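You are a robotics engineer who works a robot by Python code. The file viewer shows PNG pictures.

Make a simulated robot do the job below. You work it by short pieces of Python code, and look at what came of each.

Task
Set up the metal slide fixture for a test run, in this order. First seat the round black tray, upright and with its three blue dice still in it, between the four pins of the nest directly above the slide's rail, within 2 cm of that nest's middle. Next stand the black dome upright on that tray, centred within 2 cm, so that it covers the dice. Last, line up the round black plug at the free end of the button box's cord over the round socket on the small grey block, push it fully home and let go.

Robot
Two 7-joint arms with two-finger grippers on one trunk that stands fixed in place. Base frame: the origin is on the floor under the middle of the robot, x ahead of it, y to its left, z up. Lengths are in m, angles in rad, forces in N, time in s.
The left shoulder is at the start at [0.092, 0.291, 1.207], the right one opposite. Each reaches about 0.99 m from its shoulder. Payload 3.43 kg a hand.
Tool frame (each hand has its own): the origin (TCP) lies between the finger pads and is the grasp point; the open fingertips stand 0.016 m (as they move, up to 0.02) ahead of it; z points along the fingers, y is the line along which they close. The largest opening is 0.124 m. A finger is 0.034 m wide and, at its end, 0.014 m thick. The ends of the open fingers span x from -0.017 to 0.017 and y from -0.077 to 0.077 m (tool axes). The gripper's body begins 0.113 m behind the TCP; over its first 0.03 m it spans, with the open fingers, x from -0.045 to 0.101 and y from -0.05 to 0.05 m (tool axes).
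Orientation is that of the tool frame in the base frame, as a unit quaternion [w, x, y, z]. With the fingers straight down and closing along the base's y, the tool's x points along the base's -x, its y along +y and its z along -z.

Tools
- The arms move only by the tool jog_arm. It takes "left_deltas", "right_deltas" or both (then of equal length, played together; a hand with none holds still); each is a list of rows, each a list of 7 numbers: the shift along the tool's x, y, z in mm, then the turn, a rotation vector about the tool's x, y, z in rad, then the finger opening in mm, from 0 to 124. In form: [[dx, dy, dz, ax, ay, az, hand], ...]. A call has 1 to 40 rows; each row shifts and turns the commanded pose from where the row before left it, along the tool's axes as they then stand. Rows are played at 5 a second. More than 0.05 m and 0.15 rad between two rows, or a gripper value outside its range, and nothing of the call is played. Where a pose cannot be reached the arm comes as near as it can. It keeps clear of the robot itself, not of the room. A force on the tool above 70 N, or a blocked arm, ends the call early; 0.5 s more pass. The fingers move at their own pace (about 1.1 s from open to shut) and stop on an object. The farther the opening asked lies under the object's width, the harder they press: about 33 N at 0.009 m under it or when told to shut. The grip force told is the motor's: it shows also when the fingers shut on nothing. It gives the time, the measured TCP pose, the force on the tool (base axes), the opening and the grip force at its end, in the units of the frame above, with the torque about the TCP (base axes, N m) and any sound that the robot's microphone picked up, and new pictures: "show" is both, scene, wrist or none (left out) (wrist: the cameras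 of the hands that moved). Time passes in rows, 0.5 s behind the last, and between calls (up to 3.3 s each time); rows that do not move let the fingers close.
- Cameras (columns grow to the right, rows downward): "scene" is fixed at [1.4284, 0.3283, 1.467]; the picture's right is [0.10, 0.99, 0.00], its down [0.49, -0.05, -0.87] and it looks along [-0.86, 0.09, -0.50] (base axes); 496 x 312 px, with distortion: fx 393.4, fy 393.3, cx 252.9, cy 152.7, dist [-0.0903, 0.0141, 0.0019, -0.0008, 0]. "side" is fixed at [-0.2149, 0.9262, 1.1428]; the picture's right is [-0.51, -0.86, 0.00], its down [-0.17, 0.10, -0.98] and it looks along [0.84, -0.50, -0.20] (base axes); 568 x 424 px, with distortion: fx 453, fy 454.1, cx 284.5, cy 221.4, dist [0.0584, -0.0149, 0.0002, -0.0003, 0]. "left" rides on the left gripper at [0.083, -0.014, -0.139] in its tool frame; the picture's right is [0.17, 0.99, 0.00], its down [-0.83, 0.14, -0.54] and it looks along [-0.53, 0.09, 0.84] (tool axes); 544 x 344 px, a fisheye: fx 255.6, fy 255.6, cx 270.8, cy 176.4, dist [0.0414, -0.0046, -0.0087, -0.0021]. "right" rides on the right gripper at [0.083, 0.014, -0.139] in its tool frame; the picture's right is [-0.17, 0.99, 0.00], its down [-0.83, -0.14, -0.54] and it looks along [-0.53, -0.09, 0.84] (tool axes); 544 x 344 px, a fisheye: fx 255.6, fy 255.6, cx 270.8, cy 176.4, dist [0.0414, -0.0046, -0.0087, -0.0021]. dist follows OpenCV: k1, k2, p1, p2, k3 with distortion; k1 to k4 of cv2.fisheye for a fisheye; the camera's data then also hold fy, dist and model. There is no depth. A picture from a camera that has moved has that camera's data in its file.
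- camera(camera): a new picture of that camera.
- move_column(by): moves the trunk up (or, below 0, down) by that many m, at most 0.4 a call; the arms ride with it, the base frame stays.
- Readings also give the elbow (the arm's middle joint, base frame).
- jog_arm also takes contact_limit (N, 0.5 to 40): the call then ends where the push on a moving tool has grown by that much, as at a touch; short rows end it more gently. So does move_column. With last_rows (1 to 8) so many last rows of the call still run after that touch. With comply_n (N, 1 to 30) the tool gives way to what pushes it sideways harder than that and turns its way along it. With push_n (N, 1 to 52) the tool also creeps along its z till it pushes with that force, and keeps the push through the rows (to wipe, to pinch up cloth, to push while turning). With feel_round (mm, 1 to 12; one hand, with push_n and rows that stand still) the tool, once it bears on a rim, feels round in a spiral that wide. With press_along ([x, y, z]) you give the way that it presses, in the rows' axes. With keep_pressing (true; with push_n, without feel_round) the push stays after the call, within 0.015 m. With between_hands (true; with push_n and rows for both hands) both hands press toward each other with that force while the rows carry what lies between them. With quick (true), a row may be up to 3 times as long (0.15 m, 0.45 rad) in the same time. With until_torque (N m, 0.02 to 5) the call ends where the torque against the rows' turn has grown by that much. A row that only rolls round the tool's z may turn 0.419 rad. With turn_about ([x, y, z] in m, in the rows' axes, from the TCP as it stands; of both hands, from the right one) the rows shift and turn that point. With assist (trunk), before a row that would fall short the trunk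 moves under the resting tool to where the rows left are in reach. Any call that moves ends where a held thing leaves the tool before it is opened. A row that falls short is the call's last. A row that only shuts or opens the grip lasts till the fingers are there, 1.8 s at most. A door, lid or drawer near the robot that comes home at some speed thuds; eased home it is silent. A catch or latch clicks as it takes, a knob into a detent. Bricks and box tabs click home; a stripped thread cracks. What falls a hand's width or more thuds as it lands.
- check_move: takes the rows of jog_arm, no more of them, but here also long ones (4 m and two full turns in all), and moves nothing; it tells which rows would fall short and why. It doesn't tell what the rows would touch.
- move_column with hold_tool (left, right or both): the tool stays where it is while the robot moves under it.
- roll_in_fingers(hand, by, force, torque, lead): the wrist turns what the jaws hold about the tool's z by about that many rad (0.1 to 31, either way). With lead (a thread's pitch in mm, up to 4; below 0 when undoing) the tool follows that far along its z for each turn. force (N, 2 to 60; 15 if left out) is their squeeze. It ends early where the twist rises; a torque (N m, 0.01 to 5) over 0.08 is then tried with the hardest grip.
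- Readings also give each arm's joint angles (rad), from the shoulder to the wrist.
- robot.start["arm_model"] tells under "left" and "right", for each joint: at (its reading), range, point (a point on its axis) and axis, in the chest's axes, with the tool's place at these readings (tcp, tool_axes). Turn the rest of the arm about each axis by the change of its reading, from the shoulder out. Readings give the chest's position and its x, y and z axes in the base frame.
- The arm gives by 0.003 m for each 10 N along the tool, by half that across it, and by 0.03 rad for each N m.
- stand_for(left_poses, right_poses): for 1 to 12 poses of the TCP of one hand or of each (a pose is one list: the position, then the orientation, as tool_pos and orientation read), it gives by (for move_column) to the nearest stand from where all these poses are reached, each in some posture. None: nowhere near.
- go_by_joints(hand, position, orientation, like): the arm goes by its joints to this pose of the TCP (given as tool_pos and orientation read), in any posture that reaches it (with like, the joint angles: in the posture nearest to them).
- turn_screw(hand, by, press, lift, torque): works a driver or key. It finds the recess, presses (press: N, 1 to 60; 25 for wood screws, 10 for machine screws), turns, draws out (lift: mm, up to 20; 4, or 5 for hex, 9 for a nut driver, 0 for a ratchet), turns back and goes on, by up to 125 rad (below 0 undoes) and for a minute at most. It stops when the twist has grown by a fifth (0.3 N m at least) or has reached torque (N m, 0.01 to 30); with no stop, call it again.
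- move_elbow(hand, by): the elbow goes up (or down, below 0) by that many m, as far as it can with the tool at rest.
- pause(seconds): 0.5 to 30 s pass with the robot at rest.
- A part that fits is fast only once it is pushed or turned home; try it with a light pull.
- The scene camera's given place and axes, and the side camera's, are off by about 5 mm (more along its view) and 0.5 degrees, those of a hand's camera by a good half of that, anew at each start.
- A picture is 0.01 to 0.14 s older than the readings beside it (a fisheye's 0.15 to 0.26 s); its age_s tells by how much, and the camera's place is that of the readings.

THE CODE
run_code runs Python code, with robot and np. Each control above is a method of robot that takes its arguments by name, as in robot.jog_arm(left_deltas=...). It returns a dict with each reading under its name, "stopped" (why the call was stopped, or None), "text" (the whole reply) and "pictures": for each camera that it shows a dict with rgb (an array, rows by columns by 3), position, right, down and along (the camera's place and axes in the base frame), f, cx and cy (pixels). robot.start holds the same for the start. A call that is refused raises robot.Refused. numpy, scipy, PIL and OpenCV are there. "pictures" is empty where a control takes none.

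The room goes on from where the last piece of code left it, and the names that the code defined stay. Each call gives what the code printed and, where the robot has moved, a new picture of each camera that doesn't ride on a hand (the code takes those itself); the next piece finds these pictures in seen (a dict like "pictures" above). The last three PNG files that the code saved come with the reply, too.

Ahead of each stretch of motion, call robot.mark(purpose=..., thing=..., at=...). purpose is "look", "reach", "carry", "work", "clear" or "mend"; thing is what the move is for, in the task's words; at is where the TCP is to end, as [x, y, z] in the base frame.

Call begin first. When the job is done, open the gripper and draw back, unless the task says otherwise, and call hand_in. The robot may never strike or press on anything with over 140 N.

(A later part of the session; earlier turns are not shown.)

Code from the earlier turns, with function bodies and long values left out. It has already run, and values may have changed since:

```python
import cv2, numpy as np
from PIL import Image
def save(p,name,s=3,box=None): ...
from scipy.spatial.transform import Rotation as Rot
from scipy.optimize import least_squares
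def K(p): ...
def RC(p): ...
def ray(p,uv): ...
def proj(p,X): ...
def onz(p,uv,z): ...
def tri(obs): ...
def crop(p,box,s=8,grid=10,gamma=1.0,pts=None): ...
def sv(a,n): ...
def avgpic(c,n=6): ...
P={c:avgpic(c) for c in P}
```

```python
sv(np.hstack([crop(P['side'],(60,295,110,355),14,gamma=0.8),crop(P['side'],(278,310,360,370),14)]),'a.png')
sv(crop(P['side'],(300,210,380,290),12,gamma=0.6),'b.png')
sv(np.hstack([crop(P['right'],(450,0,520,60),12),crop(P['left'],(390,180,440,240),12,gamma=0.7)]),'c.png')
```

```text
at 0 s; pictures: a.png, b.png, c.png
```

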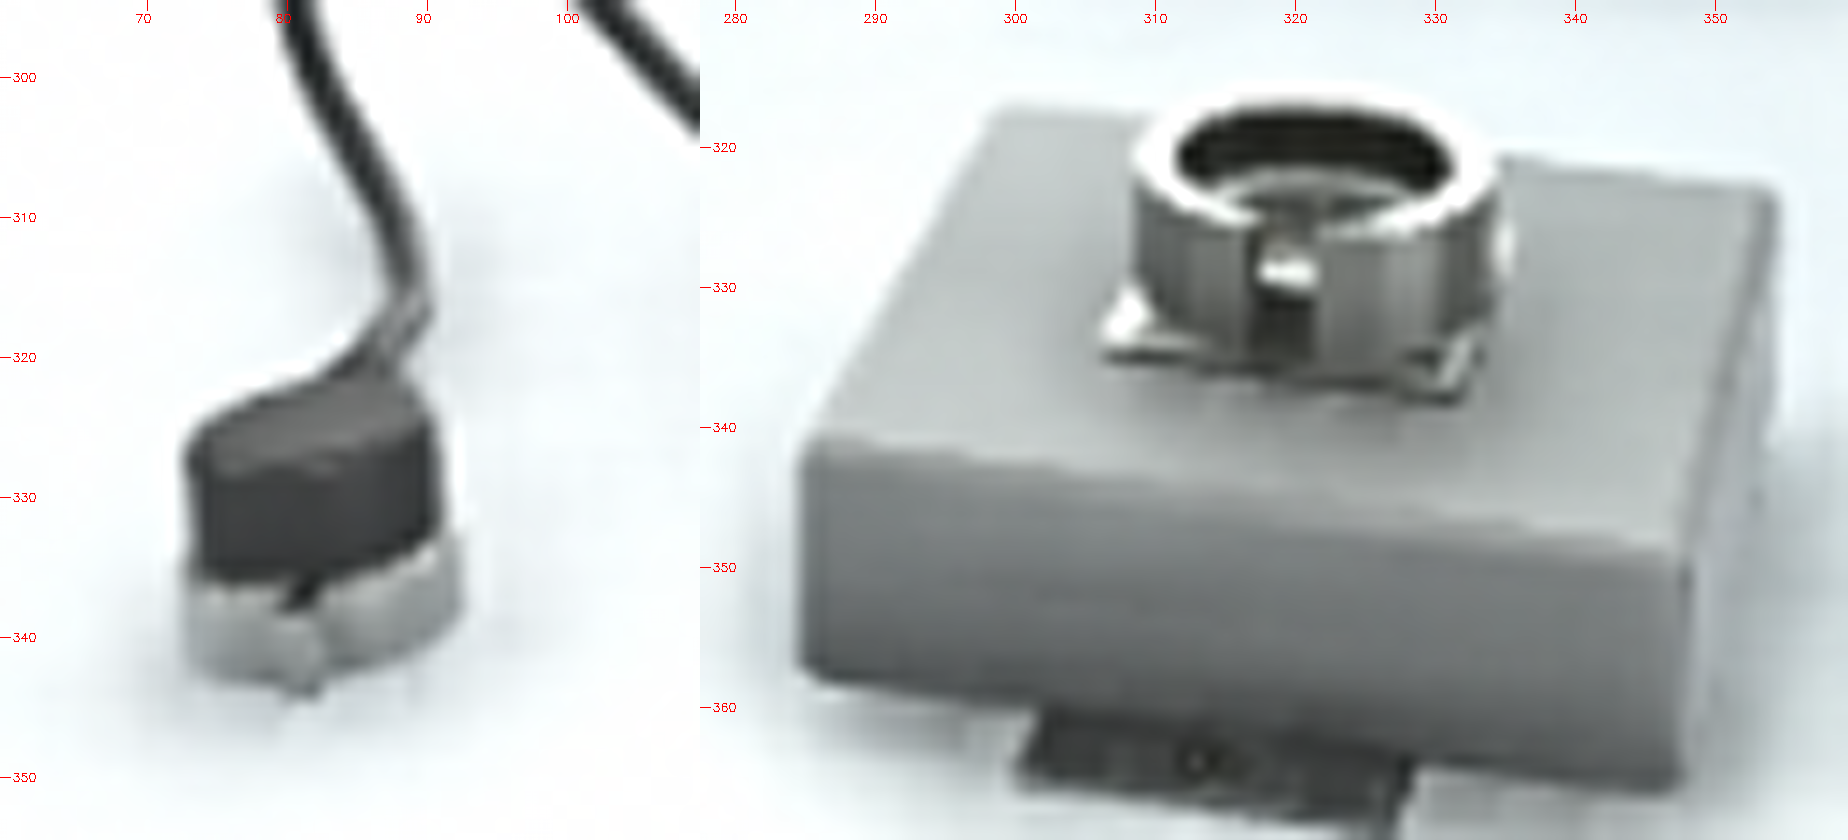

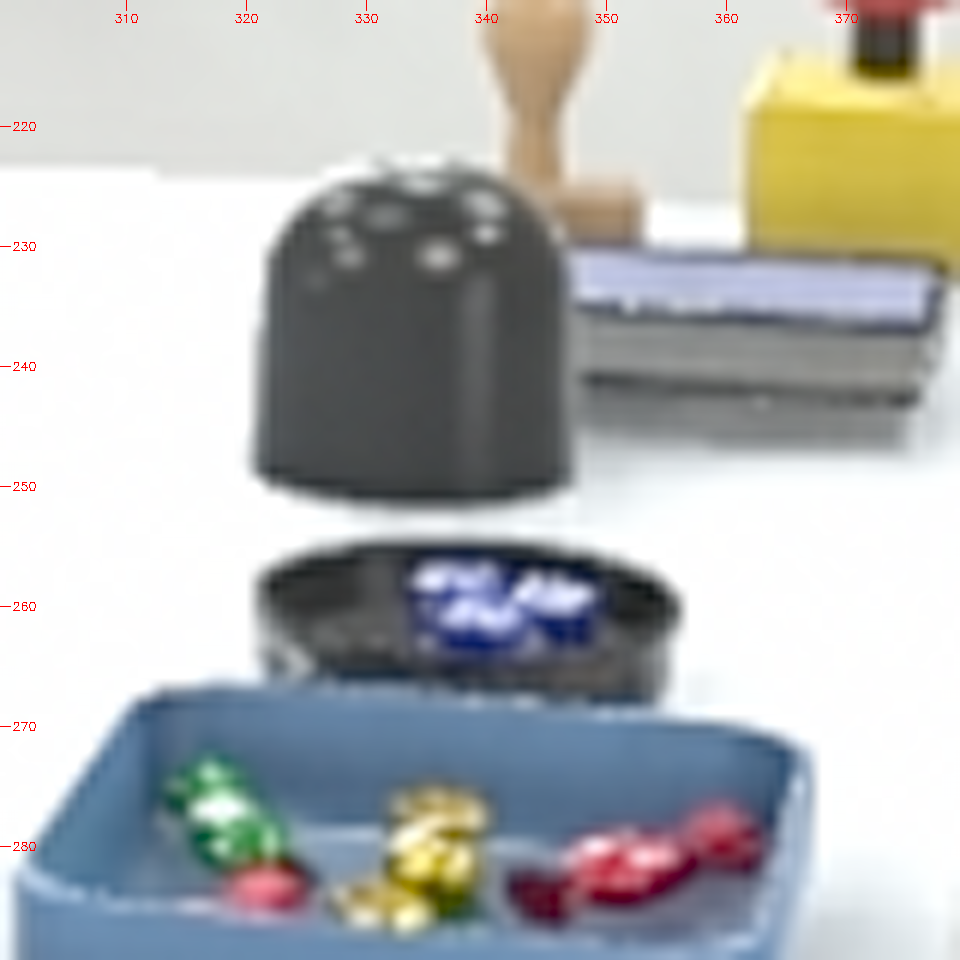

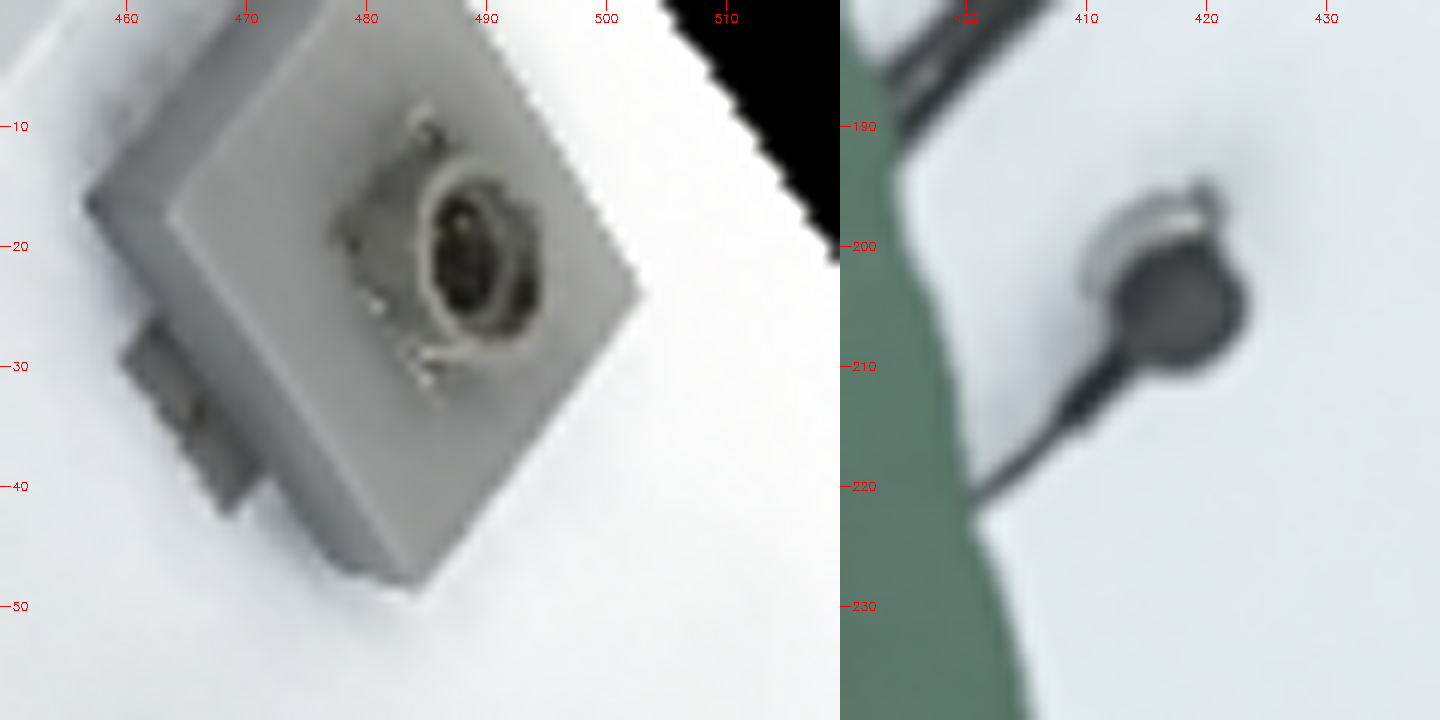

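```python
OBS={
'A':{'left':(322.9,34.5),'side':(348.2,349.1)},
'B':{'left':(273.2,67.1),'side':(354.5,322.9),'scene':(262.6,154.5),'right':(463.7,17.2)},
'C':{'left':(305.9,114.2),'side':(298.8,316.8),'scene':(285.9,162.6),'right':(484.1,49.1)},
'D':{'left':(353.2,84.5),'side':(284.6,340.9),'scene':(302.6,151.2),'right':(503.4,23.9)},
'L1':{'scene':(285.0,209.0),'side':(249.5,237.3),'left':(244,262),'right':(461.9,186.2)},
'L2':{'scene':(312.2,221.8),'side':(219.8,235),'left':(265.2,279)},
'L3':{'scene':(330.5,231.2),'side':(200.8,233.8),'left':(276.7,288.2),'right':(477.4,207.1)},
'L4':{'scene':(361.3,246.0),'side':(172,231.8)},
'L5':{'scene':(383.5,256.7),'side':(154,230.5)},
'L6':{'scene':(418.7,273.7),'side':(126.8,228.8)},
'L7':{'scene':(441.3,284.5),'side':(110.8,227.8)},
'L8':{'scene':(481.8,303.7),'side':(84.5,226.3)},
'R1':{'scene':(265.5,224.8),'side':(259.3,229.5),'left':(218.8,273.2),'right':(439.6,206.8)},
'R2':{'scene':(293.7,239.7),'side':(231,228),'left':(240,288.5)},
'R3':{'scene':(312.5,249.7),'side':(213,226.8),'left':(252.2,296.7),'right':(457.6,225.4)},
'R4':{'scene':(344.5,266.7),'side':(186.3,224.8),'left':(269.2,308)},
'R5':{'scene':(367.7,278.7),'side':(169.3,223.8)},
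'R6':{'scene':(404.3,297.8),'side':(143.5,222.3)},
's1':{'left':(436,16.4),'scene':(326.8,133.5)},
's2':{'left':(454,213.5),'scene':(453.5,193.8)},
'cap':{'left':(423.1,62.9),'scene':(331.8,143.2),'side':(229,398)},
'dome':{'scene':(146.2,250.9),'right':(338.1,230.4),'side':(334.7,224.6)},
'sock':{'left':(316.1,77.6),'side':(321.4,320.9),'scene':(282.9,147.2),'right':(489.9,21.2)},
'stain':{'scene':(179.4,248.5),'right':(354,183.4)},
'plug':{'left':(418,205.3),'side':(81.3,324.7),'scene':(402.3,186.8)},
}
def adj(p,d):
    q=dict(p); Rm=Rot.from_rotvec(d[3:]).as_matrix()@RC(p)
    q['position']=p['position']+d[:3]; q['right'],q['down'],q['along']=Rm.T; return q
cams=['scene','side','left','right']; names=list(OBS)
X0=np.array([tri([(P[c],uv) for c,uv in OBS[n].items()])[0] for n in names])
sig={'scene':(.005,.009),'side':(.005,.009),'left':(.002,.004),'right':(.002,.004)}
def res(x):
    r=[];Q={c:adj(P[c],x[6*i:6*i+6]) for i,c in enumerate(cams)}
    for i,c in enumerate(cams): r+=list(x[6*i:6*i+3]/sig[c][0])+list(x[6*i+3:6*i+6]/sig[c][1])
    X=x[24:].reshape(-1,3)
    for j,n in enumerate(names):
        for c,uv in OBS[n].items(): r+=list((proj(Q[c],X[j])-uv)/0.4)
    return np.array(r)
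s=least_squares(res,np.r_[np.zeros(24),X0.ravel()],loss='soft_l1')
Q={c:adj(P[c],s.x[6*i:6*i+6]) for i,c in enumerate(cams)}
print(s.x[:24].reshape(4,6)); XX=dict(zip(names,s.x[24:].reshape(-1,3)))
for j,n in enumerate(names): print(n,X0[j],XX[n],[np.round(proj(Q[c],XX[n])-uv,1) for c,uv in OBS[n].items()])
```

```text
[[-0.0008 -0.0008 -0.0012  0.0056  0.0004 -0.0012]
 [ 0.0057  0.0028 -0.0017 -0.006   0.0069  0.0017]
 [ 0.0016  0.0004 -0.0014  0.001   0.0004  0.0034]
 [-0.0034 -0.0007  0.0028  0.0016 -0.0007  0.0037]]
A [0.2618 0.5394 0.8326] [0.2638 0.5413 0.8307] [array([0. , 0.1]), array([0.1, 0. ])]
B [0.3313 0.4735 0.8292] [0.3294 0.4768 0.8307] [array([-0. ,  0.4]), array([-0.1,  0.1]), array([ 0.1, -1.4]), array([-0.3, -0.5])]
C [0.397  0.5388 0.8308] [0.3956 0.5426 0.8303] [array([-0.6, -0.3]), array([-0.2, -0.1]), array([0.3, 0.2]), array([ 0.2, -0.1])]
D [0.3315 0.6052 0.8314] [0.3297 0.6086 0.8311] [array([0.1, 0. ]), array([0.1, 0. ]), array([-0.1, -0. ]), array([-0.1,  0.1])]
L1 [0.7073 0.4772 0.896 ] [0.7064 0.4812 0.8946] [array([0., 0.]), array([ 0.1, -0.3]), array([ 0.3, -0. ]), array([-0.3, -0. ])]
L2 [0.7599 0.53   0.8972] [0.759  0.5338 0.8951] [array([-0.1,  0. ]), array([-0.3, -0.3]), array([-0.1, -0.3])]
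L3 [0.7944 0.5629 0.896 ] [0.7931 0.5671 0.8943] [array([ 0.1, -0.1]), array([-0. , -0.1]), array([ 0.1, -0.6]), array([-0.2,  0.3])]
L4 [0.8516 0.6135 0.8987] [0.8455 0.6195 0.894 ] [array([ 0.2, -0. ]), array([0.2, 0. ])]
L5 [0.8871 0.6476 0.899 ] [0.8809 0.6537 0.8939] [array([-0.1,  0. ]), array([-0.2, -0. ])]
L6 [0.9394 0.6996 0.899 ] [0.9332 0.7058 0.8934] [array([-0.1,  0. ]), array([-0.1, -0. ])]
L7 [0.9705 0.731  0.899 ] [0.9645 0.7372 0.8932] [array([-0.1,  0. ]), array([-0.1, -0. ])]
L8 [1.0225 0.7838 0.8987] [1.017  0.7902 0.8926] [array([-0.2,  0.1]), array([-0.2, -0.1])]
R1 [0.7594 0.4243 0.8971] [0.759  0.4284 0.8955] [array([ 0.1, -0. ]), array([0.2, 0.3]), array([-0.1,  0. ]), array([0.2, 0.2])]
R2 [0.8133 0.4773 0.8974] [0.8125 0.4811 0.8952] [array([-0.1, -0. ]), array([-0.1,  0. ]), array([0., 0.])]
R3 [0.8467 0.5105 0.8965] [0.8458 0.5146 0.8949] [array([ 0.2, -0.1]), array([0.3, 0.2]), array([0. , 0.1]), array([-0. ,  0.1])]
R4 [0.9005 0.5624 0.8977] [0.899  0.5663 0.8948] [array([ 0.1, -0.1]), array([0.2, 0.3]), array([-0.1,  0.3])]
R5 [0.9403 0.5945 0.9007] [0.9346 0.6006 0.8952] [array([-0.2,  0. ]), array([-0.2, -0. ])]
R6 [0.992  0.6463 0.9007] [0.9862 0.6524 0.8946] [array([ 0.1, -0. ]), array([0.1, 0. ])]
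s1 [0.1678 0.7342 0.8074] [0.1684 0.7358 0.8081] [array([0.1, 0. ]), array([-0.3,  0.2])]
s2 [0.576  1.0096 0.8049] [0.5753 1.0127 0.8057] [array([-0.2, -0.1]), array([ 0.1, -0.1])]
cap [0.259  0.7267 0.8173] [0.2587 0.7295 0.8169] [array([-0.2, -0.3]), array([ 0., -0.]), array([-0.2, -0.1])]
dome [0.7956 0.1659 0.8775] [0.7968 0.1697 0.8757] [array([0.1, 0.1]), array([0., 0.]), array([ 0.1, -0. ])]
sock [0.3312 0.539  0.8489] [0.3298 0.5424 0.8484] [array([0. , 0.1]), array([ 0. , -0.1]), array([-0.1,  0.3]), array([ 0.1, -0.2])]
stain [0.7176 0.224  0.8034] [0.7171 0.2274 0.8025] [array([-0.4,  0.1]), array([ 0.5, -0.1])]
plug [0.553  0.8541 0.8268] [0.552  0.8576 0.8255] [array([0.3, 0.7]), array([0.5, 0.4]), array([ 0.3, -0.1])]
at 0 s; pictures: none, as the robot has not moved
```

```python
from scipy.spatial import ConvexHull
from scipy.ndimage import map_coordinates
def circ(c,r,n=60):
    t=np.linspace(0,2*np.pi,n,endpoint=False); return np.c_[c[0]+r*np.cos(t),c[1]+r*np.sin(t),np.full(n,c[2])]
print('tray rim',tri([(Q['scene'],(194.3,224.7)),(Q['side'],(338.5,259.8))]))
c=tri([(Q['scene'],(194.3,224.7)),(Q['side'],(338.5,259.8))])[0]
print(onz(Q['scene'],[(176.1,225.5),(212.4,224),(194.5,212.6)],c[2])-c)
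print(np.linalg.norm(onz(Q['side'],[(320.7,258.8),(356.2,260.6)],c[2])-c,axis=1))
for cam,a,b in [('side',(320.7,259),(356.2,260.5)),('side',(321.5,265),(355,266))]:
    print(np.linalg.norm(ray(Q[cam],a)-ray(Q[cam],b))*np.linalg.norm(c-Q[cam]['position']))
d=XX['dome']
for cam,a,b in [('side',(320.5,248.5),(347.3,249)),('side',(321.7,233),(346.8,233))]:
    print('dome',np.linalg.norm(ray(Q[cam],a)-ray(Q[cam],b))*np.linalg.norm(d-Q[cam]['position']))
ZT=0.802
pts=np.vstack([circ(c,.0445),circ([c[0],c[1],ZT],.041),circ([d[0],d[1],ZT],.0385),circ([d[0],d[1],ZT+.045],.036)])
sv(np.hstack([crop(Q['scene'],(120,205,220,295),9,gamma=.6,pts=proj(Q['scene'],pts)),crop(Q['side'],(300,200,380,290),9,gamma=.6,pts=proj(Q['side'],pts))]),'a.png')
pts=np.vstack([np.vstack([circ(XX[n],.0065,16),circ([*XX[n][:2],0.879],.0065,16)]) for n in ['L1','L2','L3','L4','R1','R2','R3','R4']])
sv(crop(Q['scene'],(255,200,385,295),11,pts=proj(Q['scene'],pts)),'b.png')
sv(crop(Q['side'],(150,210,280,270),11,pts=proj(Q['side'],pts)),'c.png')
def Rtool(yaw,tilt=0):
    # yaw: heading (deg) of tool -x (the way the hand camera looks); tilt: fingers lean forward along that heading
    R0=np.array([[-1,0,0],[0,1,0],[0,0,-1.]])
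    return Rot.from_euler('z',yaw,degrees=True).as_matrix()@Rot.from_euler('y',-tilt,degrees=True).as_matrix()@R0
def quat(R):
    q=Rot.from_matrix(R).as_quat(); return [q[3],q[0],q[1],q[2]]
def pose(p,R): return [float(v) for v in list(p)+quat(R)]
for tilt in (0,15,30):
  for yaw in (45,-45):
    ps=[pose([c[0],c[1],0.822],Rtool(yaw,tilt)),pose([.846,.567,.90],Rtool(yaw,tilt)),pose([.846,.567,.98],Rtool(yaw,tilt)),pose([d[0],d[1],.84],Rtool(yaw,tilt))]
    print(tilt,yaw,robot.stand_for(left_poses=ps)['text'])
```

```text
tray rim (array([0.6548, 0.2631, 0.8221]), [array([-0.3, -0.2]), array([-0.3,  0.2])])
[[-0.0001 -0.0445  0.    ]
 [ 0.0024  0.0459  0.    ]
 [-0.0476  0.0001  0.    ]]
[0.0436 0.0442]
0.08724916749478046
0.08222073022652619
dome 0.07498316562375097
dome 0.0703291630529918
0 45 by: None
0 -45 by: None
15 45 by: None
15 -45 by: None
30 45 by: -0.2
30 -45 by: None
at 0 s; pictures: scene, side, a.png, b.png, c.png
```

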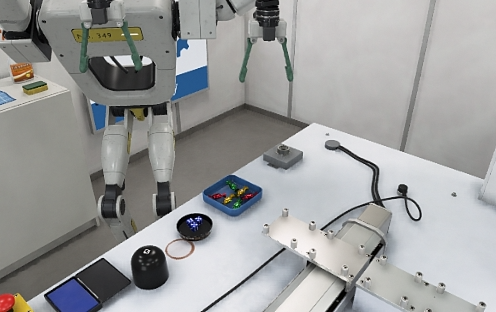

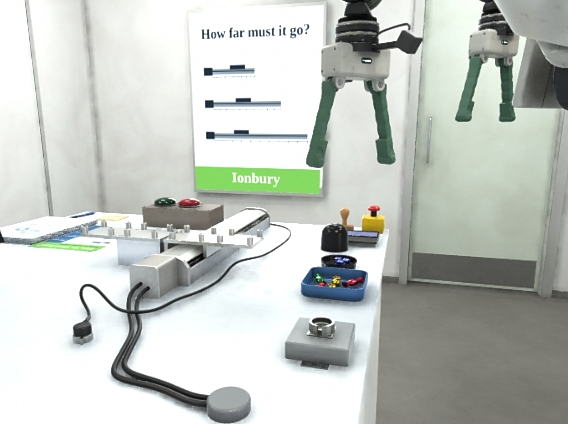

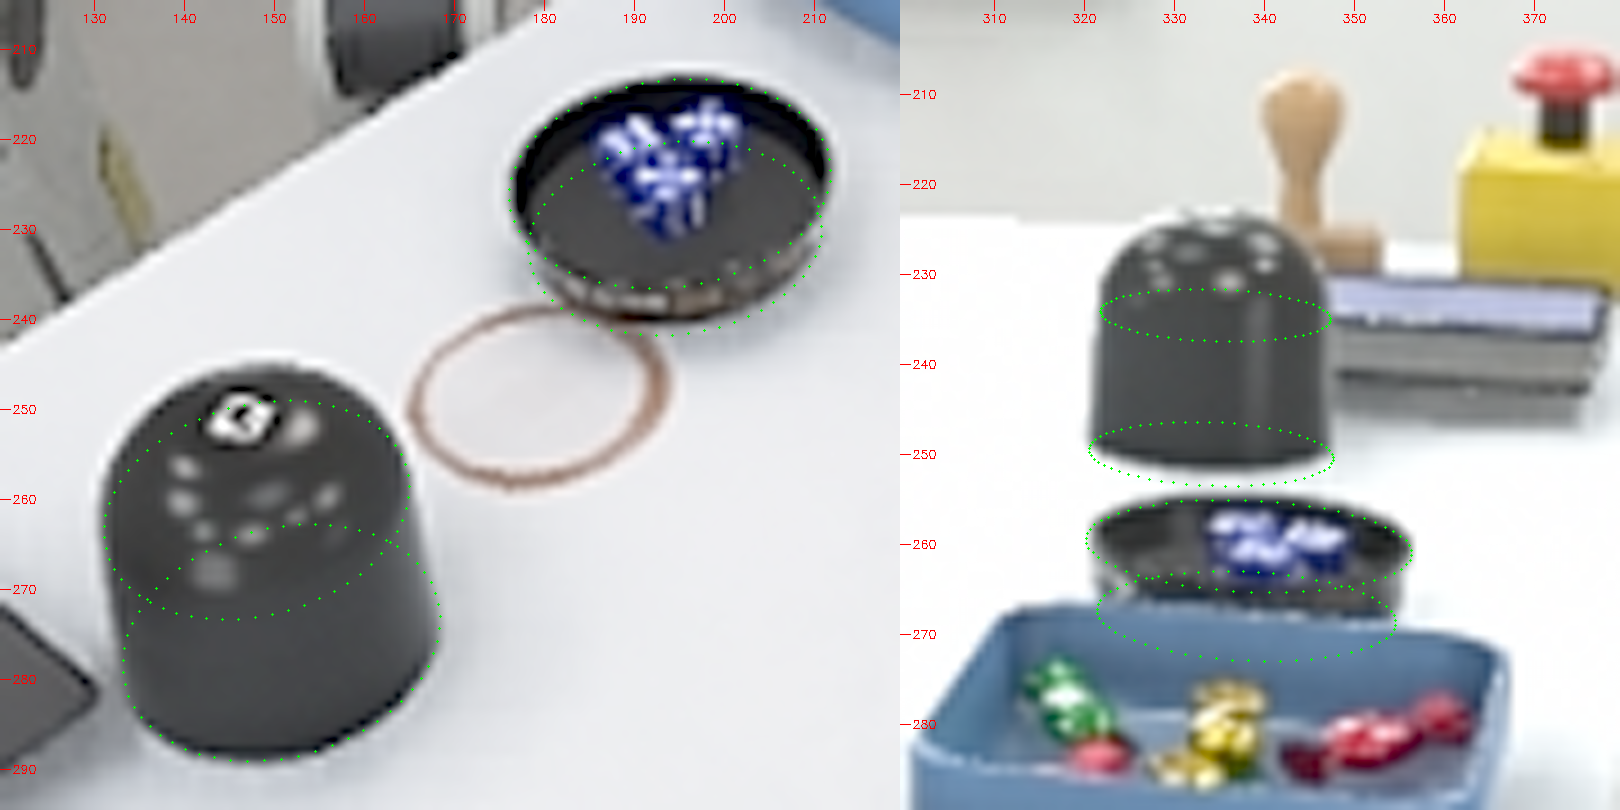

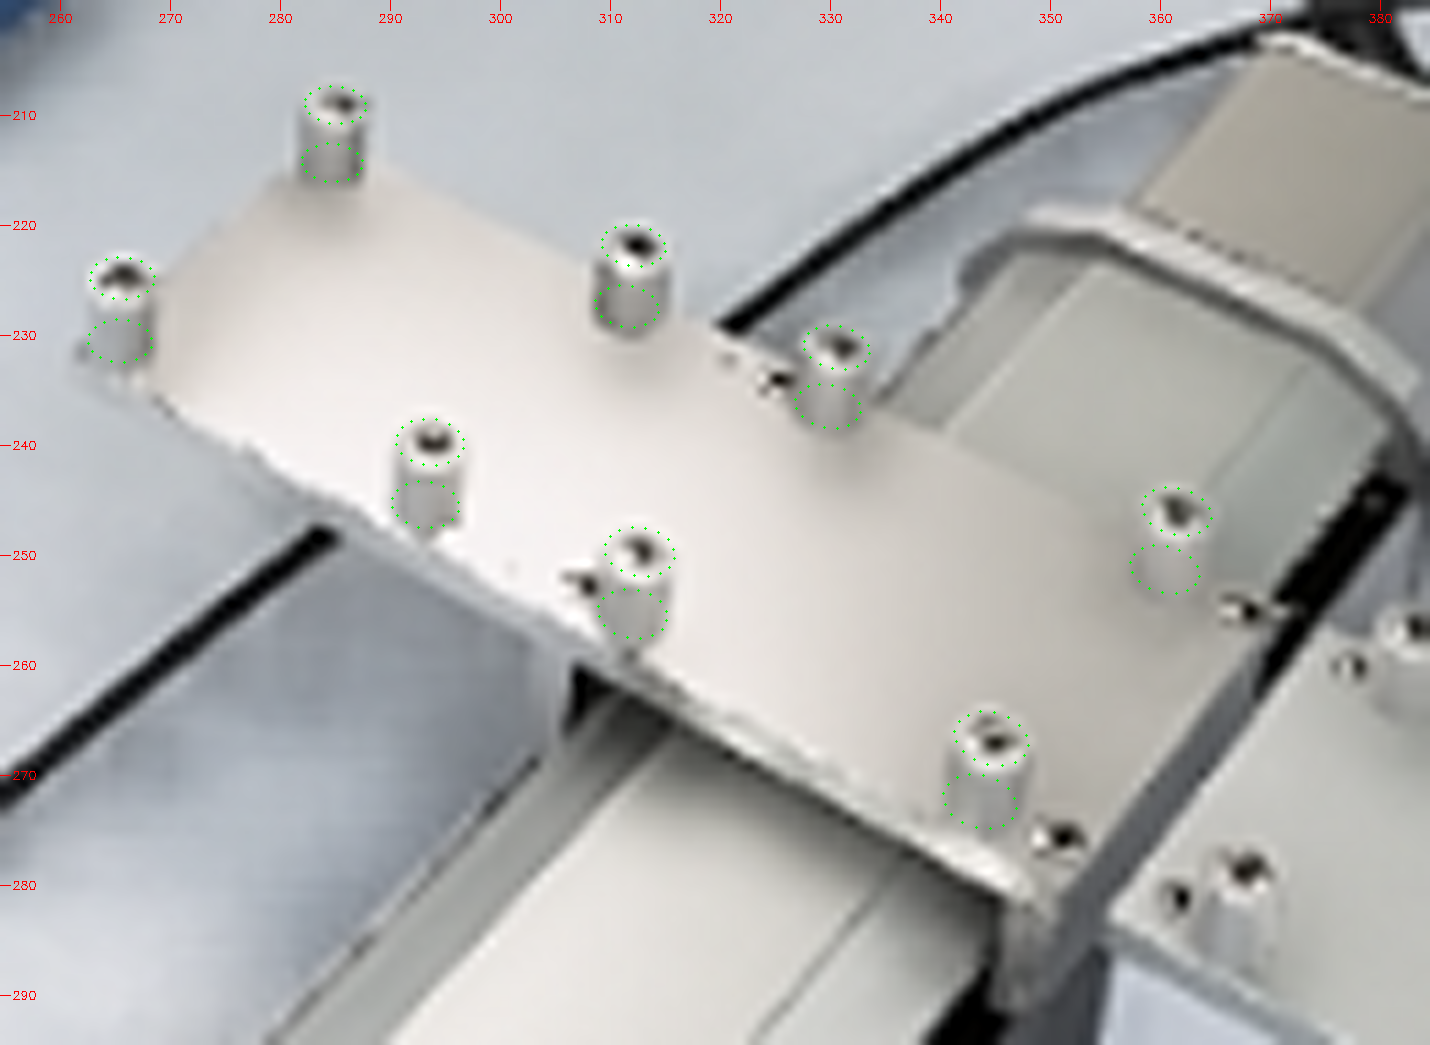

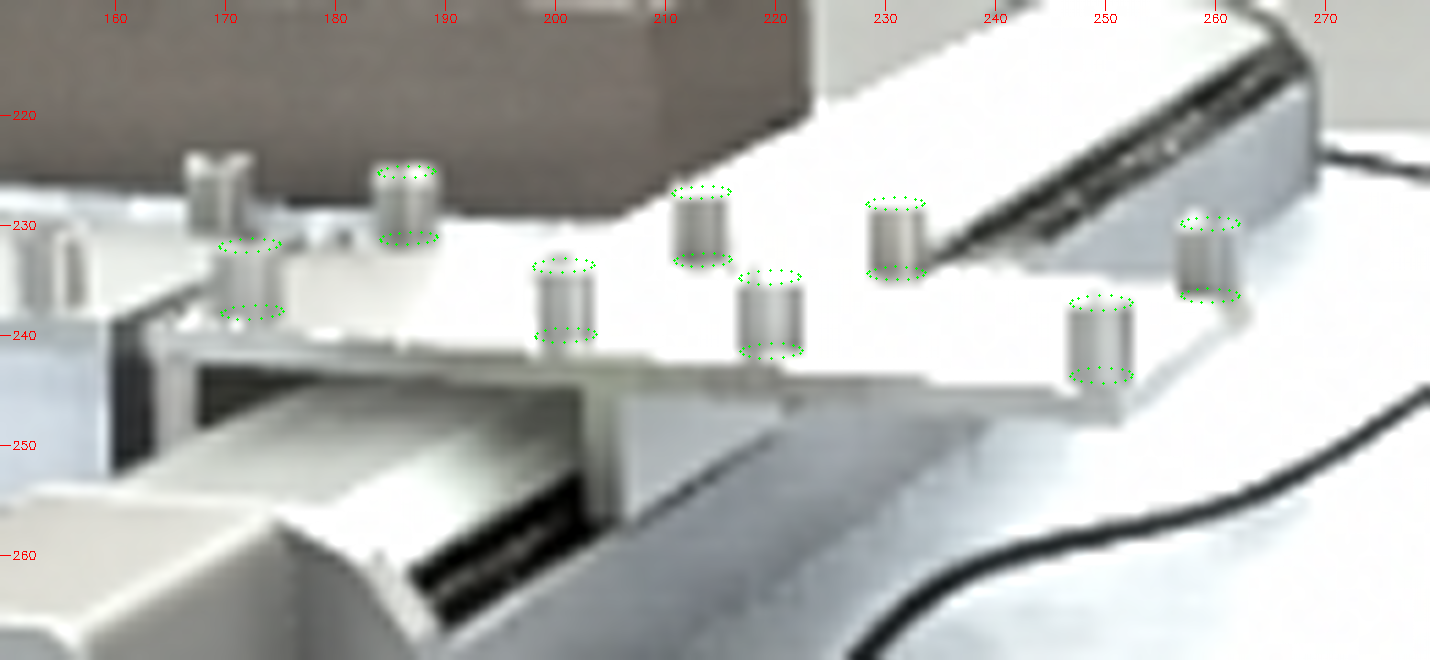

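```python
AM=robot.start['arm_model']
def fk(q,hand='left',chest=None,pts=False):
    m=AM[hand]; T=np.eye(4); out=[]
    for i in range(7):
        a=np.array(m['axis'][i]);a=a/np.linalg.norm(a);p=np.array(m['point'][i])
        out.append(T[:3,:3]@p+T[:3,3])
        Rm=Rot.from_rotvec(a*(q[i]-m['at'][i])).as_matrix();Ti=np.eye(4);Ti[:3,:3]=Rm;Ti[:3,3]=p-Rm@p;T=T@Ti
    p=T[:3,:3]@np.array(m['tcp'])+T[:3,3]; Rm=T[:3,:3]@np.array(m['tool_axes']).T
    cp,cR=chest
    if pts: return np.array([cp+cR@o for o in out+[p]])
    return cp+cR@p,cR@Rm
S=robot.start
chest0=(np.array(S['chest position']),np.array(S['chest axes']).T)
print(fk(S['left_joint angles'],'left',chest0)); print(fk(S['left_joint angles'],'left',chest0,True))
TR=np.array([0.6545,0.2633]); DM=np.array([0.7968,0.1695]); NE=np.mean([XX[n] for n in ['L3','L4','R3','R4']],0); print(NE)
for nm,p in [('tray',[*TR,.822]),('nest',[*NE[:2],.897]),('nestup',[*NE[:2],.97]),('dome',[*DM,.84])]:
  for yaw in (0,25,45):
    print(nm,yaw,[(t,robot.stand_for(left_poses=[pose(p,Rtool(yaw,t))])['by']) for t in (0,15,20,25,30,35,40,45,55)])
for nm,p in [('plug',[.552,.858,.825]),('sock',[.33,.542,.86])]:
  for yaw in (-45,-30,0,45,60,135,150):
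    print(nm,yaw,[(t,robot.stand_for(left_poses=[pose(p,Rtool(yaw,t))])['by']) for t in (0,15,30)])
```

```text
(array([0.3527, 0.4747, 1.0972]), array([[-1.    ,  0.0002, -0.    ],
       [ 0.0002,  1.    , -0.0002],
       [ 0.    , -0.0002, -1.    ]]))
[[0.0922 0.2158 1.2074]
 [0.0923 0.2907 1.2074]
 [0.085  0.3884 1.2683]
 [0.098  0.6123 1.4209]
 [0.3161 0.4426 1.406 ]
 [0.3528 0.4748 1.3422]
 [0.3527 0.4748 1.2872]
 [0.3527 0.4747 1.0972]]
[0.8458 0.5669 0.8945]
tray 0 [(0, 0.0), (15, 0.0), (20, 0.0), (25, 0.0), (30, 0.0), (35, 0.0), (40, 0.0), (45, 0.0), (55, 0.0)]
tray 25 [(0, 0.0), (15, 0.0), (20, 0.0), (25, 0.0), (30, 0.0), (35, 0.0), (40, 0.0), (45, 0.0), (55, 0.0)]
tray 45 [(0, 0.0), (15, 0.0), (20, 0.0), (25, 0.0), (30, 0.0), (35, 0.0), (40, 0.0), (45, 0.0), (55, 0.0)]
nest 0 [(0, None), (15, None), (20, -0.2), (25, -0.2), (30, -0.2), (35, -0.2), (40, -0.2), (45, -0.2), (55, -0.2)]
nest 25 [(0, None), (15, None), (20, -0.2), (25, -0.2), (30, -0.2), (35, -0.2), (40, -0.2), (45, -0.2), (55, -0.1)]
nest 45 [(0, None), (15, None), (20, -0.2), (25, -0.2), (30, -0.2), (35, -0.2), (40, -0.2), (45, -0.3), (55, -0.2)]
nestup 0 [(0, None), (15, None), (20, None), (25, -0.1), (30, -0.1), (35, -0.2), (40, -0.2), (45, -0.2), (55, -0.2)]
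nestup 25 [(0, None), (15, None), (20, -0.2), (25, -0.1), (30, -0.1), (35, -0.2), (40, -0.2), (45, -0.2), (55, -0.1)]
nestup 45 [(0, None), (15, None), (20, None), (25, -0.1), (30, -0.2), (35, -0.2), (40, -0.2), (45, -0.2), (55, -0.2)]
dome 0 [(0, None), (15, -0.2), (20, -0.2), (25, -0.1), (30, -0.1), (35, -0.1), (40, 0.0), (45, 0.0), (55, 0.0)]
dome 25 [(0, -0.1), (15, -0.2), (20, -0.2), (25, -0.2), (30, -0.2), (35, -0.1), (40, -0.1), (45, -0.1), (55, -0.1)]
dome 45 [(0, -0.1), (15, -0.1), (20, -0.2), (25, -0.2), (30, -0.2), (35, -0.2), (40, -0.1), (45, -0.1), (55, -0.1)]
plug -45 [(0, -0.2), (15, None), (30, None)]
plug -30 [(0, -0.2), (15, -0.2), (30, -0.2)]
plug 0 [(0, -0.2), (15, -0.2), (30, -0.2)]
plug 45 [(0, -0.2), (15, -0.2), (30, -0.2)]
plug 60 [(0, -0.2), (15, -0.2), (30, -0.2)]
plug 135 [(0, -0.2), (15, -0.2), (30, -0.3)]
plug 150 [(0, -0.2), (15, None), (30, None)]
sock -45 [(0, 0.0), (15, 0.0), (30, 0.0)]
sock -30 [(0, 0.0), (15, 0.0), (30, 0.0)]
sock 0 [(0, 0.0), (15, 0.0), (30, 0.0)]
sock 45 [(0, 0.0), (15, 0.1), (30, 0.1)]
sock 60 [(0, 0.0), (15, 0.0), (30, 0.1)]
sock 135 [(0, 0.0), (15, 0.0), (30, 0.0)]
sock 150 [(0, 0.0), (15, 0.0), (30, 0.0)]
at 0 s; pictures: scene, side
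```

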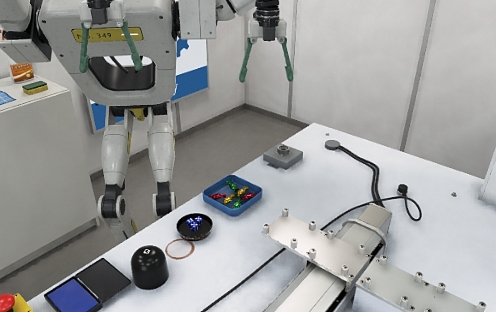

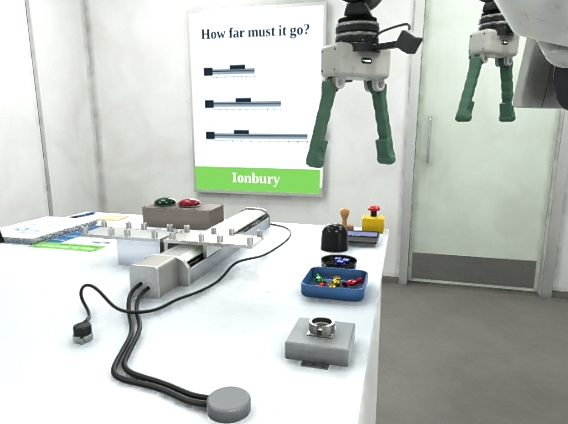

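```python
def Rq(q): return Rot.from_quat([q[1],q[2],q[3],q[0]]).as_matrix()
p0=np.array(S['left_tool_pos']);R0=Rq(S['left_orientation'])
tp=np.array([[x,y,z] for x in(-.017,.017) for y in(-.077,-.062,.062,.077) for z in (0,.016)])@R0.T+p0
sv(np.hstack([crop(Q['side'],(295,20,425,180),6,pts=proj(Q['side'],tp)),crop(Q['scene'],(225,0,305,96),10,pts=proj(Q['scene'],tp))]),'a.png')
def ortho(p,z,xr,yr,res=0.001):
    xs=np.arange(xr[0],xr[1],res);ys=np.arange(yr[0],yr[1],res)
    G=np.stack(np.meshgrid(xs,ys,indexing='ij'),-1).reshape(-1,2)
    uv=proj(p,np.c_[G,np.full(len(G),z)]).reshape(len(xs),len(ys),2).astype(np.float32)
    return cv2.remap(p['rgb'],uv[...,0],uv[...,1],cv2.INTER_CUBIC)
def ogrid(a,xr,yr,res,st):
    a=a.copy()
    for x in np.arange(np.ceil(xr[0]/st)*st,xr[1],st):
        Y=int(round((x-xr[0])/res)); cv2.putText(a,'%.3f'%x,(0,Y),0,.35,(255,0,0))
        for y in np.arange(np.ceil(yr[0]/st)*st,yr[1],st):
            X=int(round((y-yr[0])/res)); cv2.circle(a,(X,Y),1,(255,0,0),-1); cv2.putText(a,'%.3f'%y,(X-15,10),0,.35,(255,0,0))
    return a
xr,yr=(0.15,1.1),(0,1.1)
sv(ogrid(ortho(Q['scene'],0.82,xr,yr),xr,yr,.001,.05),'b.png')
sv(crop(Q['left'],(80,100,440,330),4,20,gamma=.7,pts=proj(Q['left'],tp)),'c.png')
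```

```text
at 0 s; pictures: a.png, b.png, c.png
```

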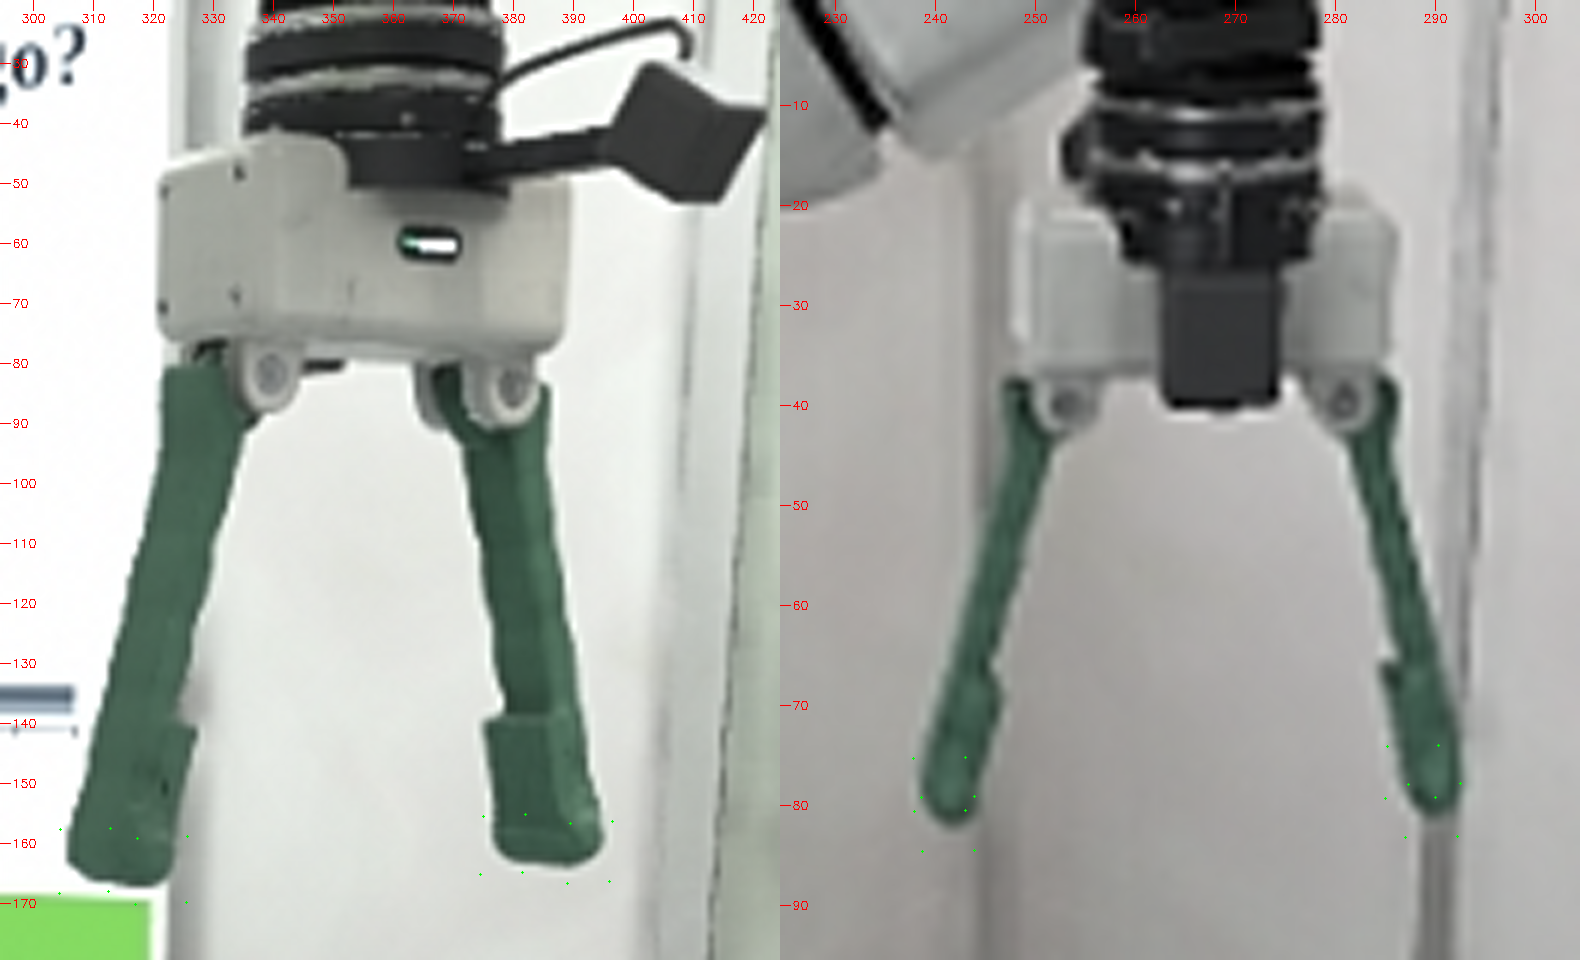

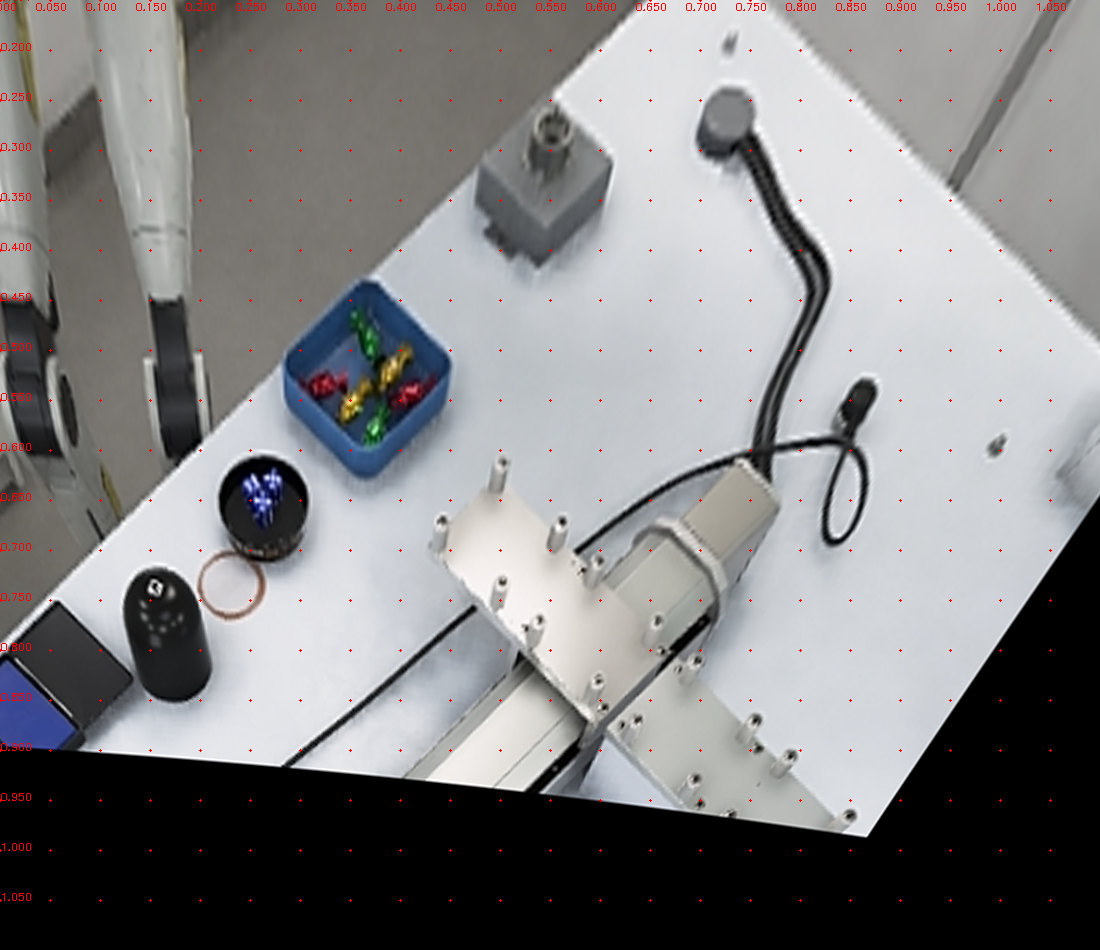

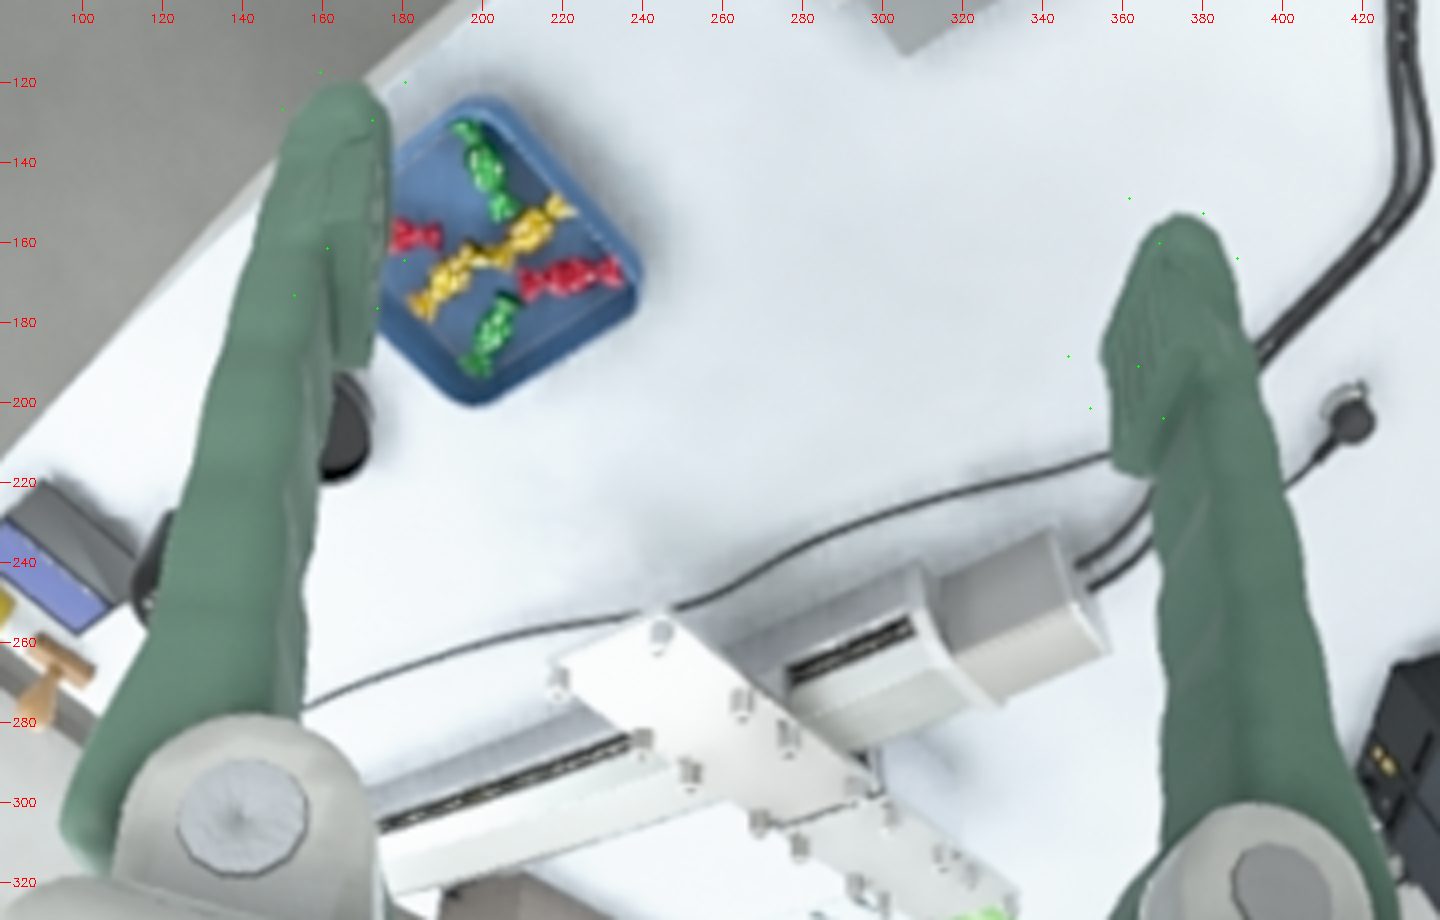

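```python
from scipy.spatial.transform import Slerp
from scipy.ndimage import gaussian_filter1d
ST=dict(S); LOG=[]
def cur(): return np.array(ST['left_tool_pos']),Rq(ST['left_orientation'])
OPEN=124.
def upd(r,pr=True):
    global ST
    ST={**ST,**r}; LOG.append(r)
    if pr:
        print('\n'.join(l for l in r['text'].split('\n') if not l.startswith('right_')))
    return r
def mkrows(wps,v=0.18,w=0.55,start=None,blend=0.015,op0=None):
    p,R=start if start else cur()
    ps=[p];Rs=[R];os_=[OPEN if op0 is None else op0]
    for a in wps:
        ps.append(np.array(a[0],float));Rs.append(a[1] if a[1] is not None else Rs[-1]);os_.append(a[2] if len(a)>2 and a[2] is not None else os_[-1])
    ps=np.array(ps);RR=Rot.from_matrix(np.array(Rs))
    vs=[a[3] if len(a)>3 else v for a in wps]
    dt=[max(np.linalg.norm(ps[i+1]-ps[i])/vs[i],(RR[i].inv()*RR[i+1]).magnitude()/w,1e-3) for i in range(len(wps))]
    T=np.r_[0,np.cumsum(dt)]
    h=0.005; ta=0.5; 
    n=int(np.ceil((T[-1]+ta)/0.2)); sc=(n*0.2-ta)/T[-1]; T=T*sc
    sl=Slerp(T,RR); rows=[];pp,Rp=p,R; path=[]
    for k in range(1,n+1):
        tt=np.clip(k*0.2-np.linspace(0,ta,41),0,T[-1])
        pk=np.array([np.interp(tt,T,ps[:,j]).mean() for j in range(3)]);Rk=sl(tt).mean().as_matrix()
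        o=float(np.interp(tt[0],T,os_))
        rows.append([float(x) for x in list(Rp.T@(pk-pp)*1000)+list(Rot.from_matrix(Rp.T@Rk).as_rotvec())+[o]])
        pp,Rp=pk,Rk; path.append((pk,Rk))
    return rows
def go(wps,v=0.18,w=0.55,start=None,pr=True,**kw):
    global OPEN
    rows=mkrows(wps,v,w,start)
    r=robot.jog_arm(left_deltas=rows,**kw); OPEN=rows[-1][6]; upd(r,pr)
    p,R=cur(); Rt=[a[1] for a in wps if a[1] is not None]
    print('rows',len(rows),'err mm',(p-np.array(wps[-1][0]))*1000,'rot err',Rot.from_matrix(R@Rt[-1].T).as_rotvec() if Rt else '')
    return r
def chk(wps,**k):
    rows=mkrows(wps,**k); print(len(rows),robot.check_move(left_deltas=rows)['text'])
def chest(): return np.array(ST['chest position']),np.array(ST['chest axes']).T
LIM=np.array(AM['left']['range'])
def ik(p,R,q0,ch=None):
    ch=ch or chest(); q0=np.clip(q0,LIM[:,0]+1e-3,LIM[:,1]-1e-3)
    def f(q):
        a,b=fk(q,'left',ch); return np.r_[(a-p)*100,Rot.from_matrix(b@R.T).as_rotvec()*30,(q-q0)*0.05]
    s=least_squares(f,q0,bounds=(LIM[:,0],LIM[:,1])); return s.x,np.linalg.norm(s.fun[:6])
RT=Rtool(15,30)
pre=np.array([*TR,0.822])-RT[:,2]*0.10
print(pre)
chk([(pre+[0,0,.2],RT,112)])
q=np.array(S['left_joint angles'])
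q,e=ik(pre+[0,0,.2],RT,q);print(q,e)
for dx in (0.04,0.08):
  ch=(chest0[0]+[dx,0,-.2],chest0[1]); q1=q
  for p,R in [(pre,RT),([*TR,.822],RT),([.75,.42,.95],Rtool(30,30)),([*NE[:2],.9],Rtool(45,30)),([*DM,.84],Rtool(0,30)),([.552,.858,.835],Rtool(-10,0)),([.33,.542,.87],Rtool(-45,0))]:
    q1,e=ik(np.array(p),R,q1,ch);print(p,q1,round(e,3))
```

```text
[0.6062 0.2504 0.9086]
12 left hand would fall short: row 7, 8, 9, 10, 11, 12 (row 7: joint 7 at its end (1 is at the shoulder); short by 0.018 m and 0.035 rad; another posture of the arm reaches the last pose; with assist the robot looks for a place from which the rows are in reach)
[-0.364   2.5171  1.3313  1.9227 -1.4661  0.0718  3.002 ] 4.487124787818688
[0.6062 0.2504 0.9086] [-0.3198  2.4539  1.3363  2.0238 -1.4661  0.1273  3.002 ] 6.419
[np.float64(0.6545), np.float64(0.2633), 0.822] [-0.6397  2.4321  1.4348  1.9826 -1.4661 -0.1757  3.002 ] 4.349
[0.75, 0.42, 0.95] [-0.3068  2.4804  1.1274  1.5207 -1.4661  0.0237  2.8625] 0.0
[np.float64(0.8458303586462697), np.float64(0.5668777944211307), 0.9] [-0.6749  2.5656  1.464   0.6888 -1.4661 -0.284   2.4058] 0.615
[np.float64(0.7968), np.float64(0.1695), 0.84] [-0.7889  2.5656  1.5776  1.6569 -1.2972 -0.275   2.5959] 5.107
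[0.552, 0.858, 0.835] [-0.3721  2.3236 -0.309   0.6455 -0.6229  1.2926  1.5128] 0.001
[0.33, 0.542, 0.87] [ 0.889   2.5656 -0.5013  2.37   -0.8268  0.61    1.4027] 0.0
[0.6062 0.2504 0.9086] [-0.2714  2.3854  1.3432  2.1251 -1.4661  0.1857  3.002 ] 8.267
[np.float64(0.6545), np.float64(0.2633), 0.822] [-0.6277  2.3509  1.4549  2.0996 -1.4661 -0.1434  3.002 ] 6.276
[0.75, 0.42, 0.95] [-0.2197  2.4229  1.0769  1.7018 -1.4661  0.0474  2.965 ] 0.0
[np.float64(0.8458303586462697), np.float64(0.5668777944211307), 0.9] [-0.4182  2.5175  0.8923  1.0669 -1.2987  0.0771  2.7244] 0.0
[np.float64(0.7968), np.float64(0.1695), 0.84] [-0.761   2.5656  1.5733  1.7628 -1.3651 -0.2654  2.7176] 3.887
[0.552, 0.858, 0.835] [-0.2271  2.2819 -0.2869  0.7779 -0.8536  1.1573  1.3035] 0.001
[0.33, 0.542, 0.87] [ 1.038   2.5656 -0.5701  2.44   -0.9174  0.6083  1.3414] 0.0
at 0 s; pictures: scene, side
```

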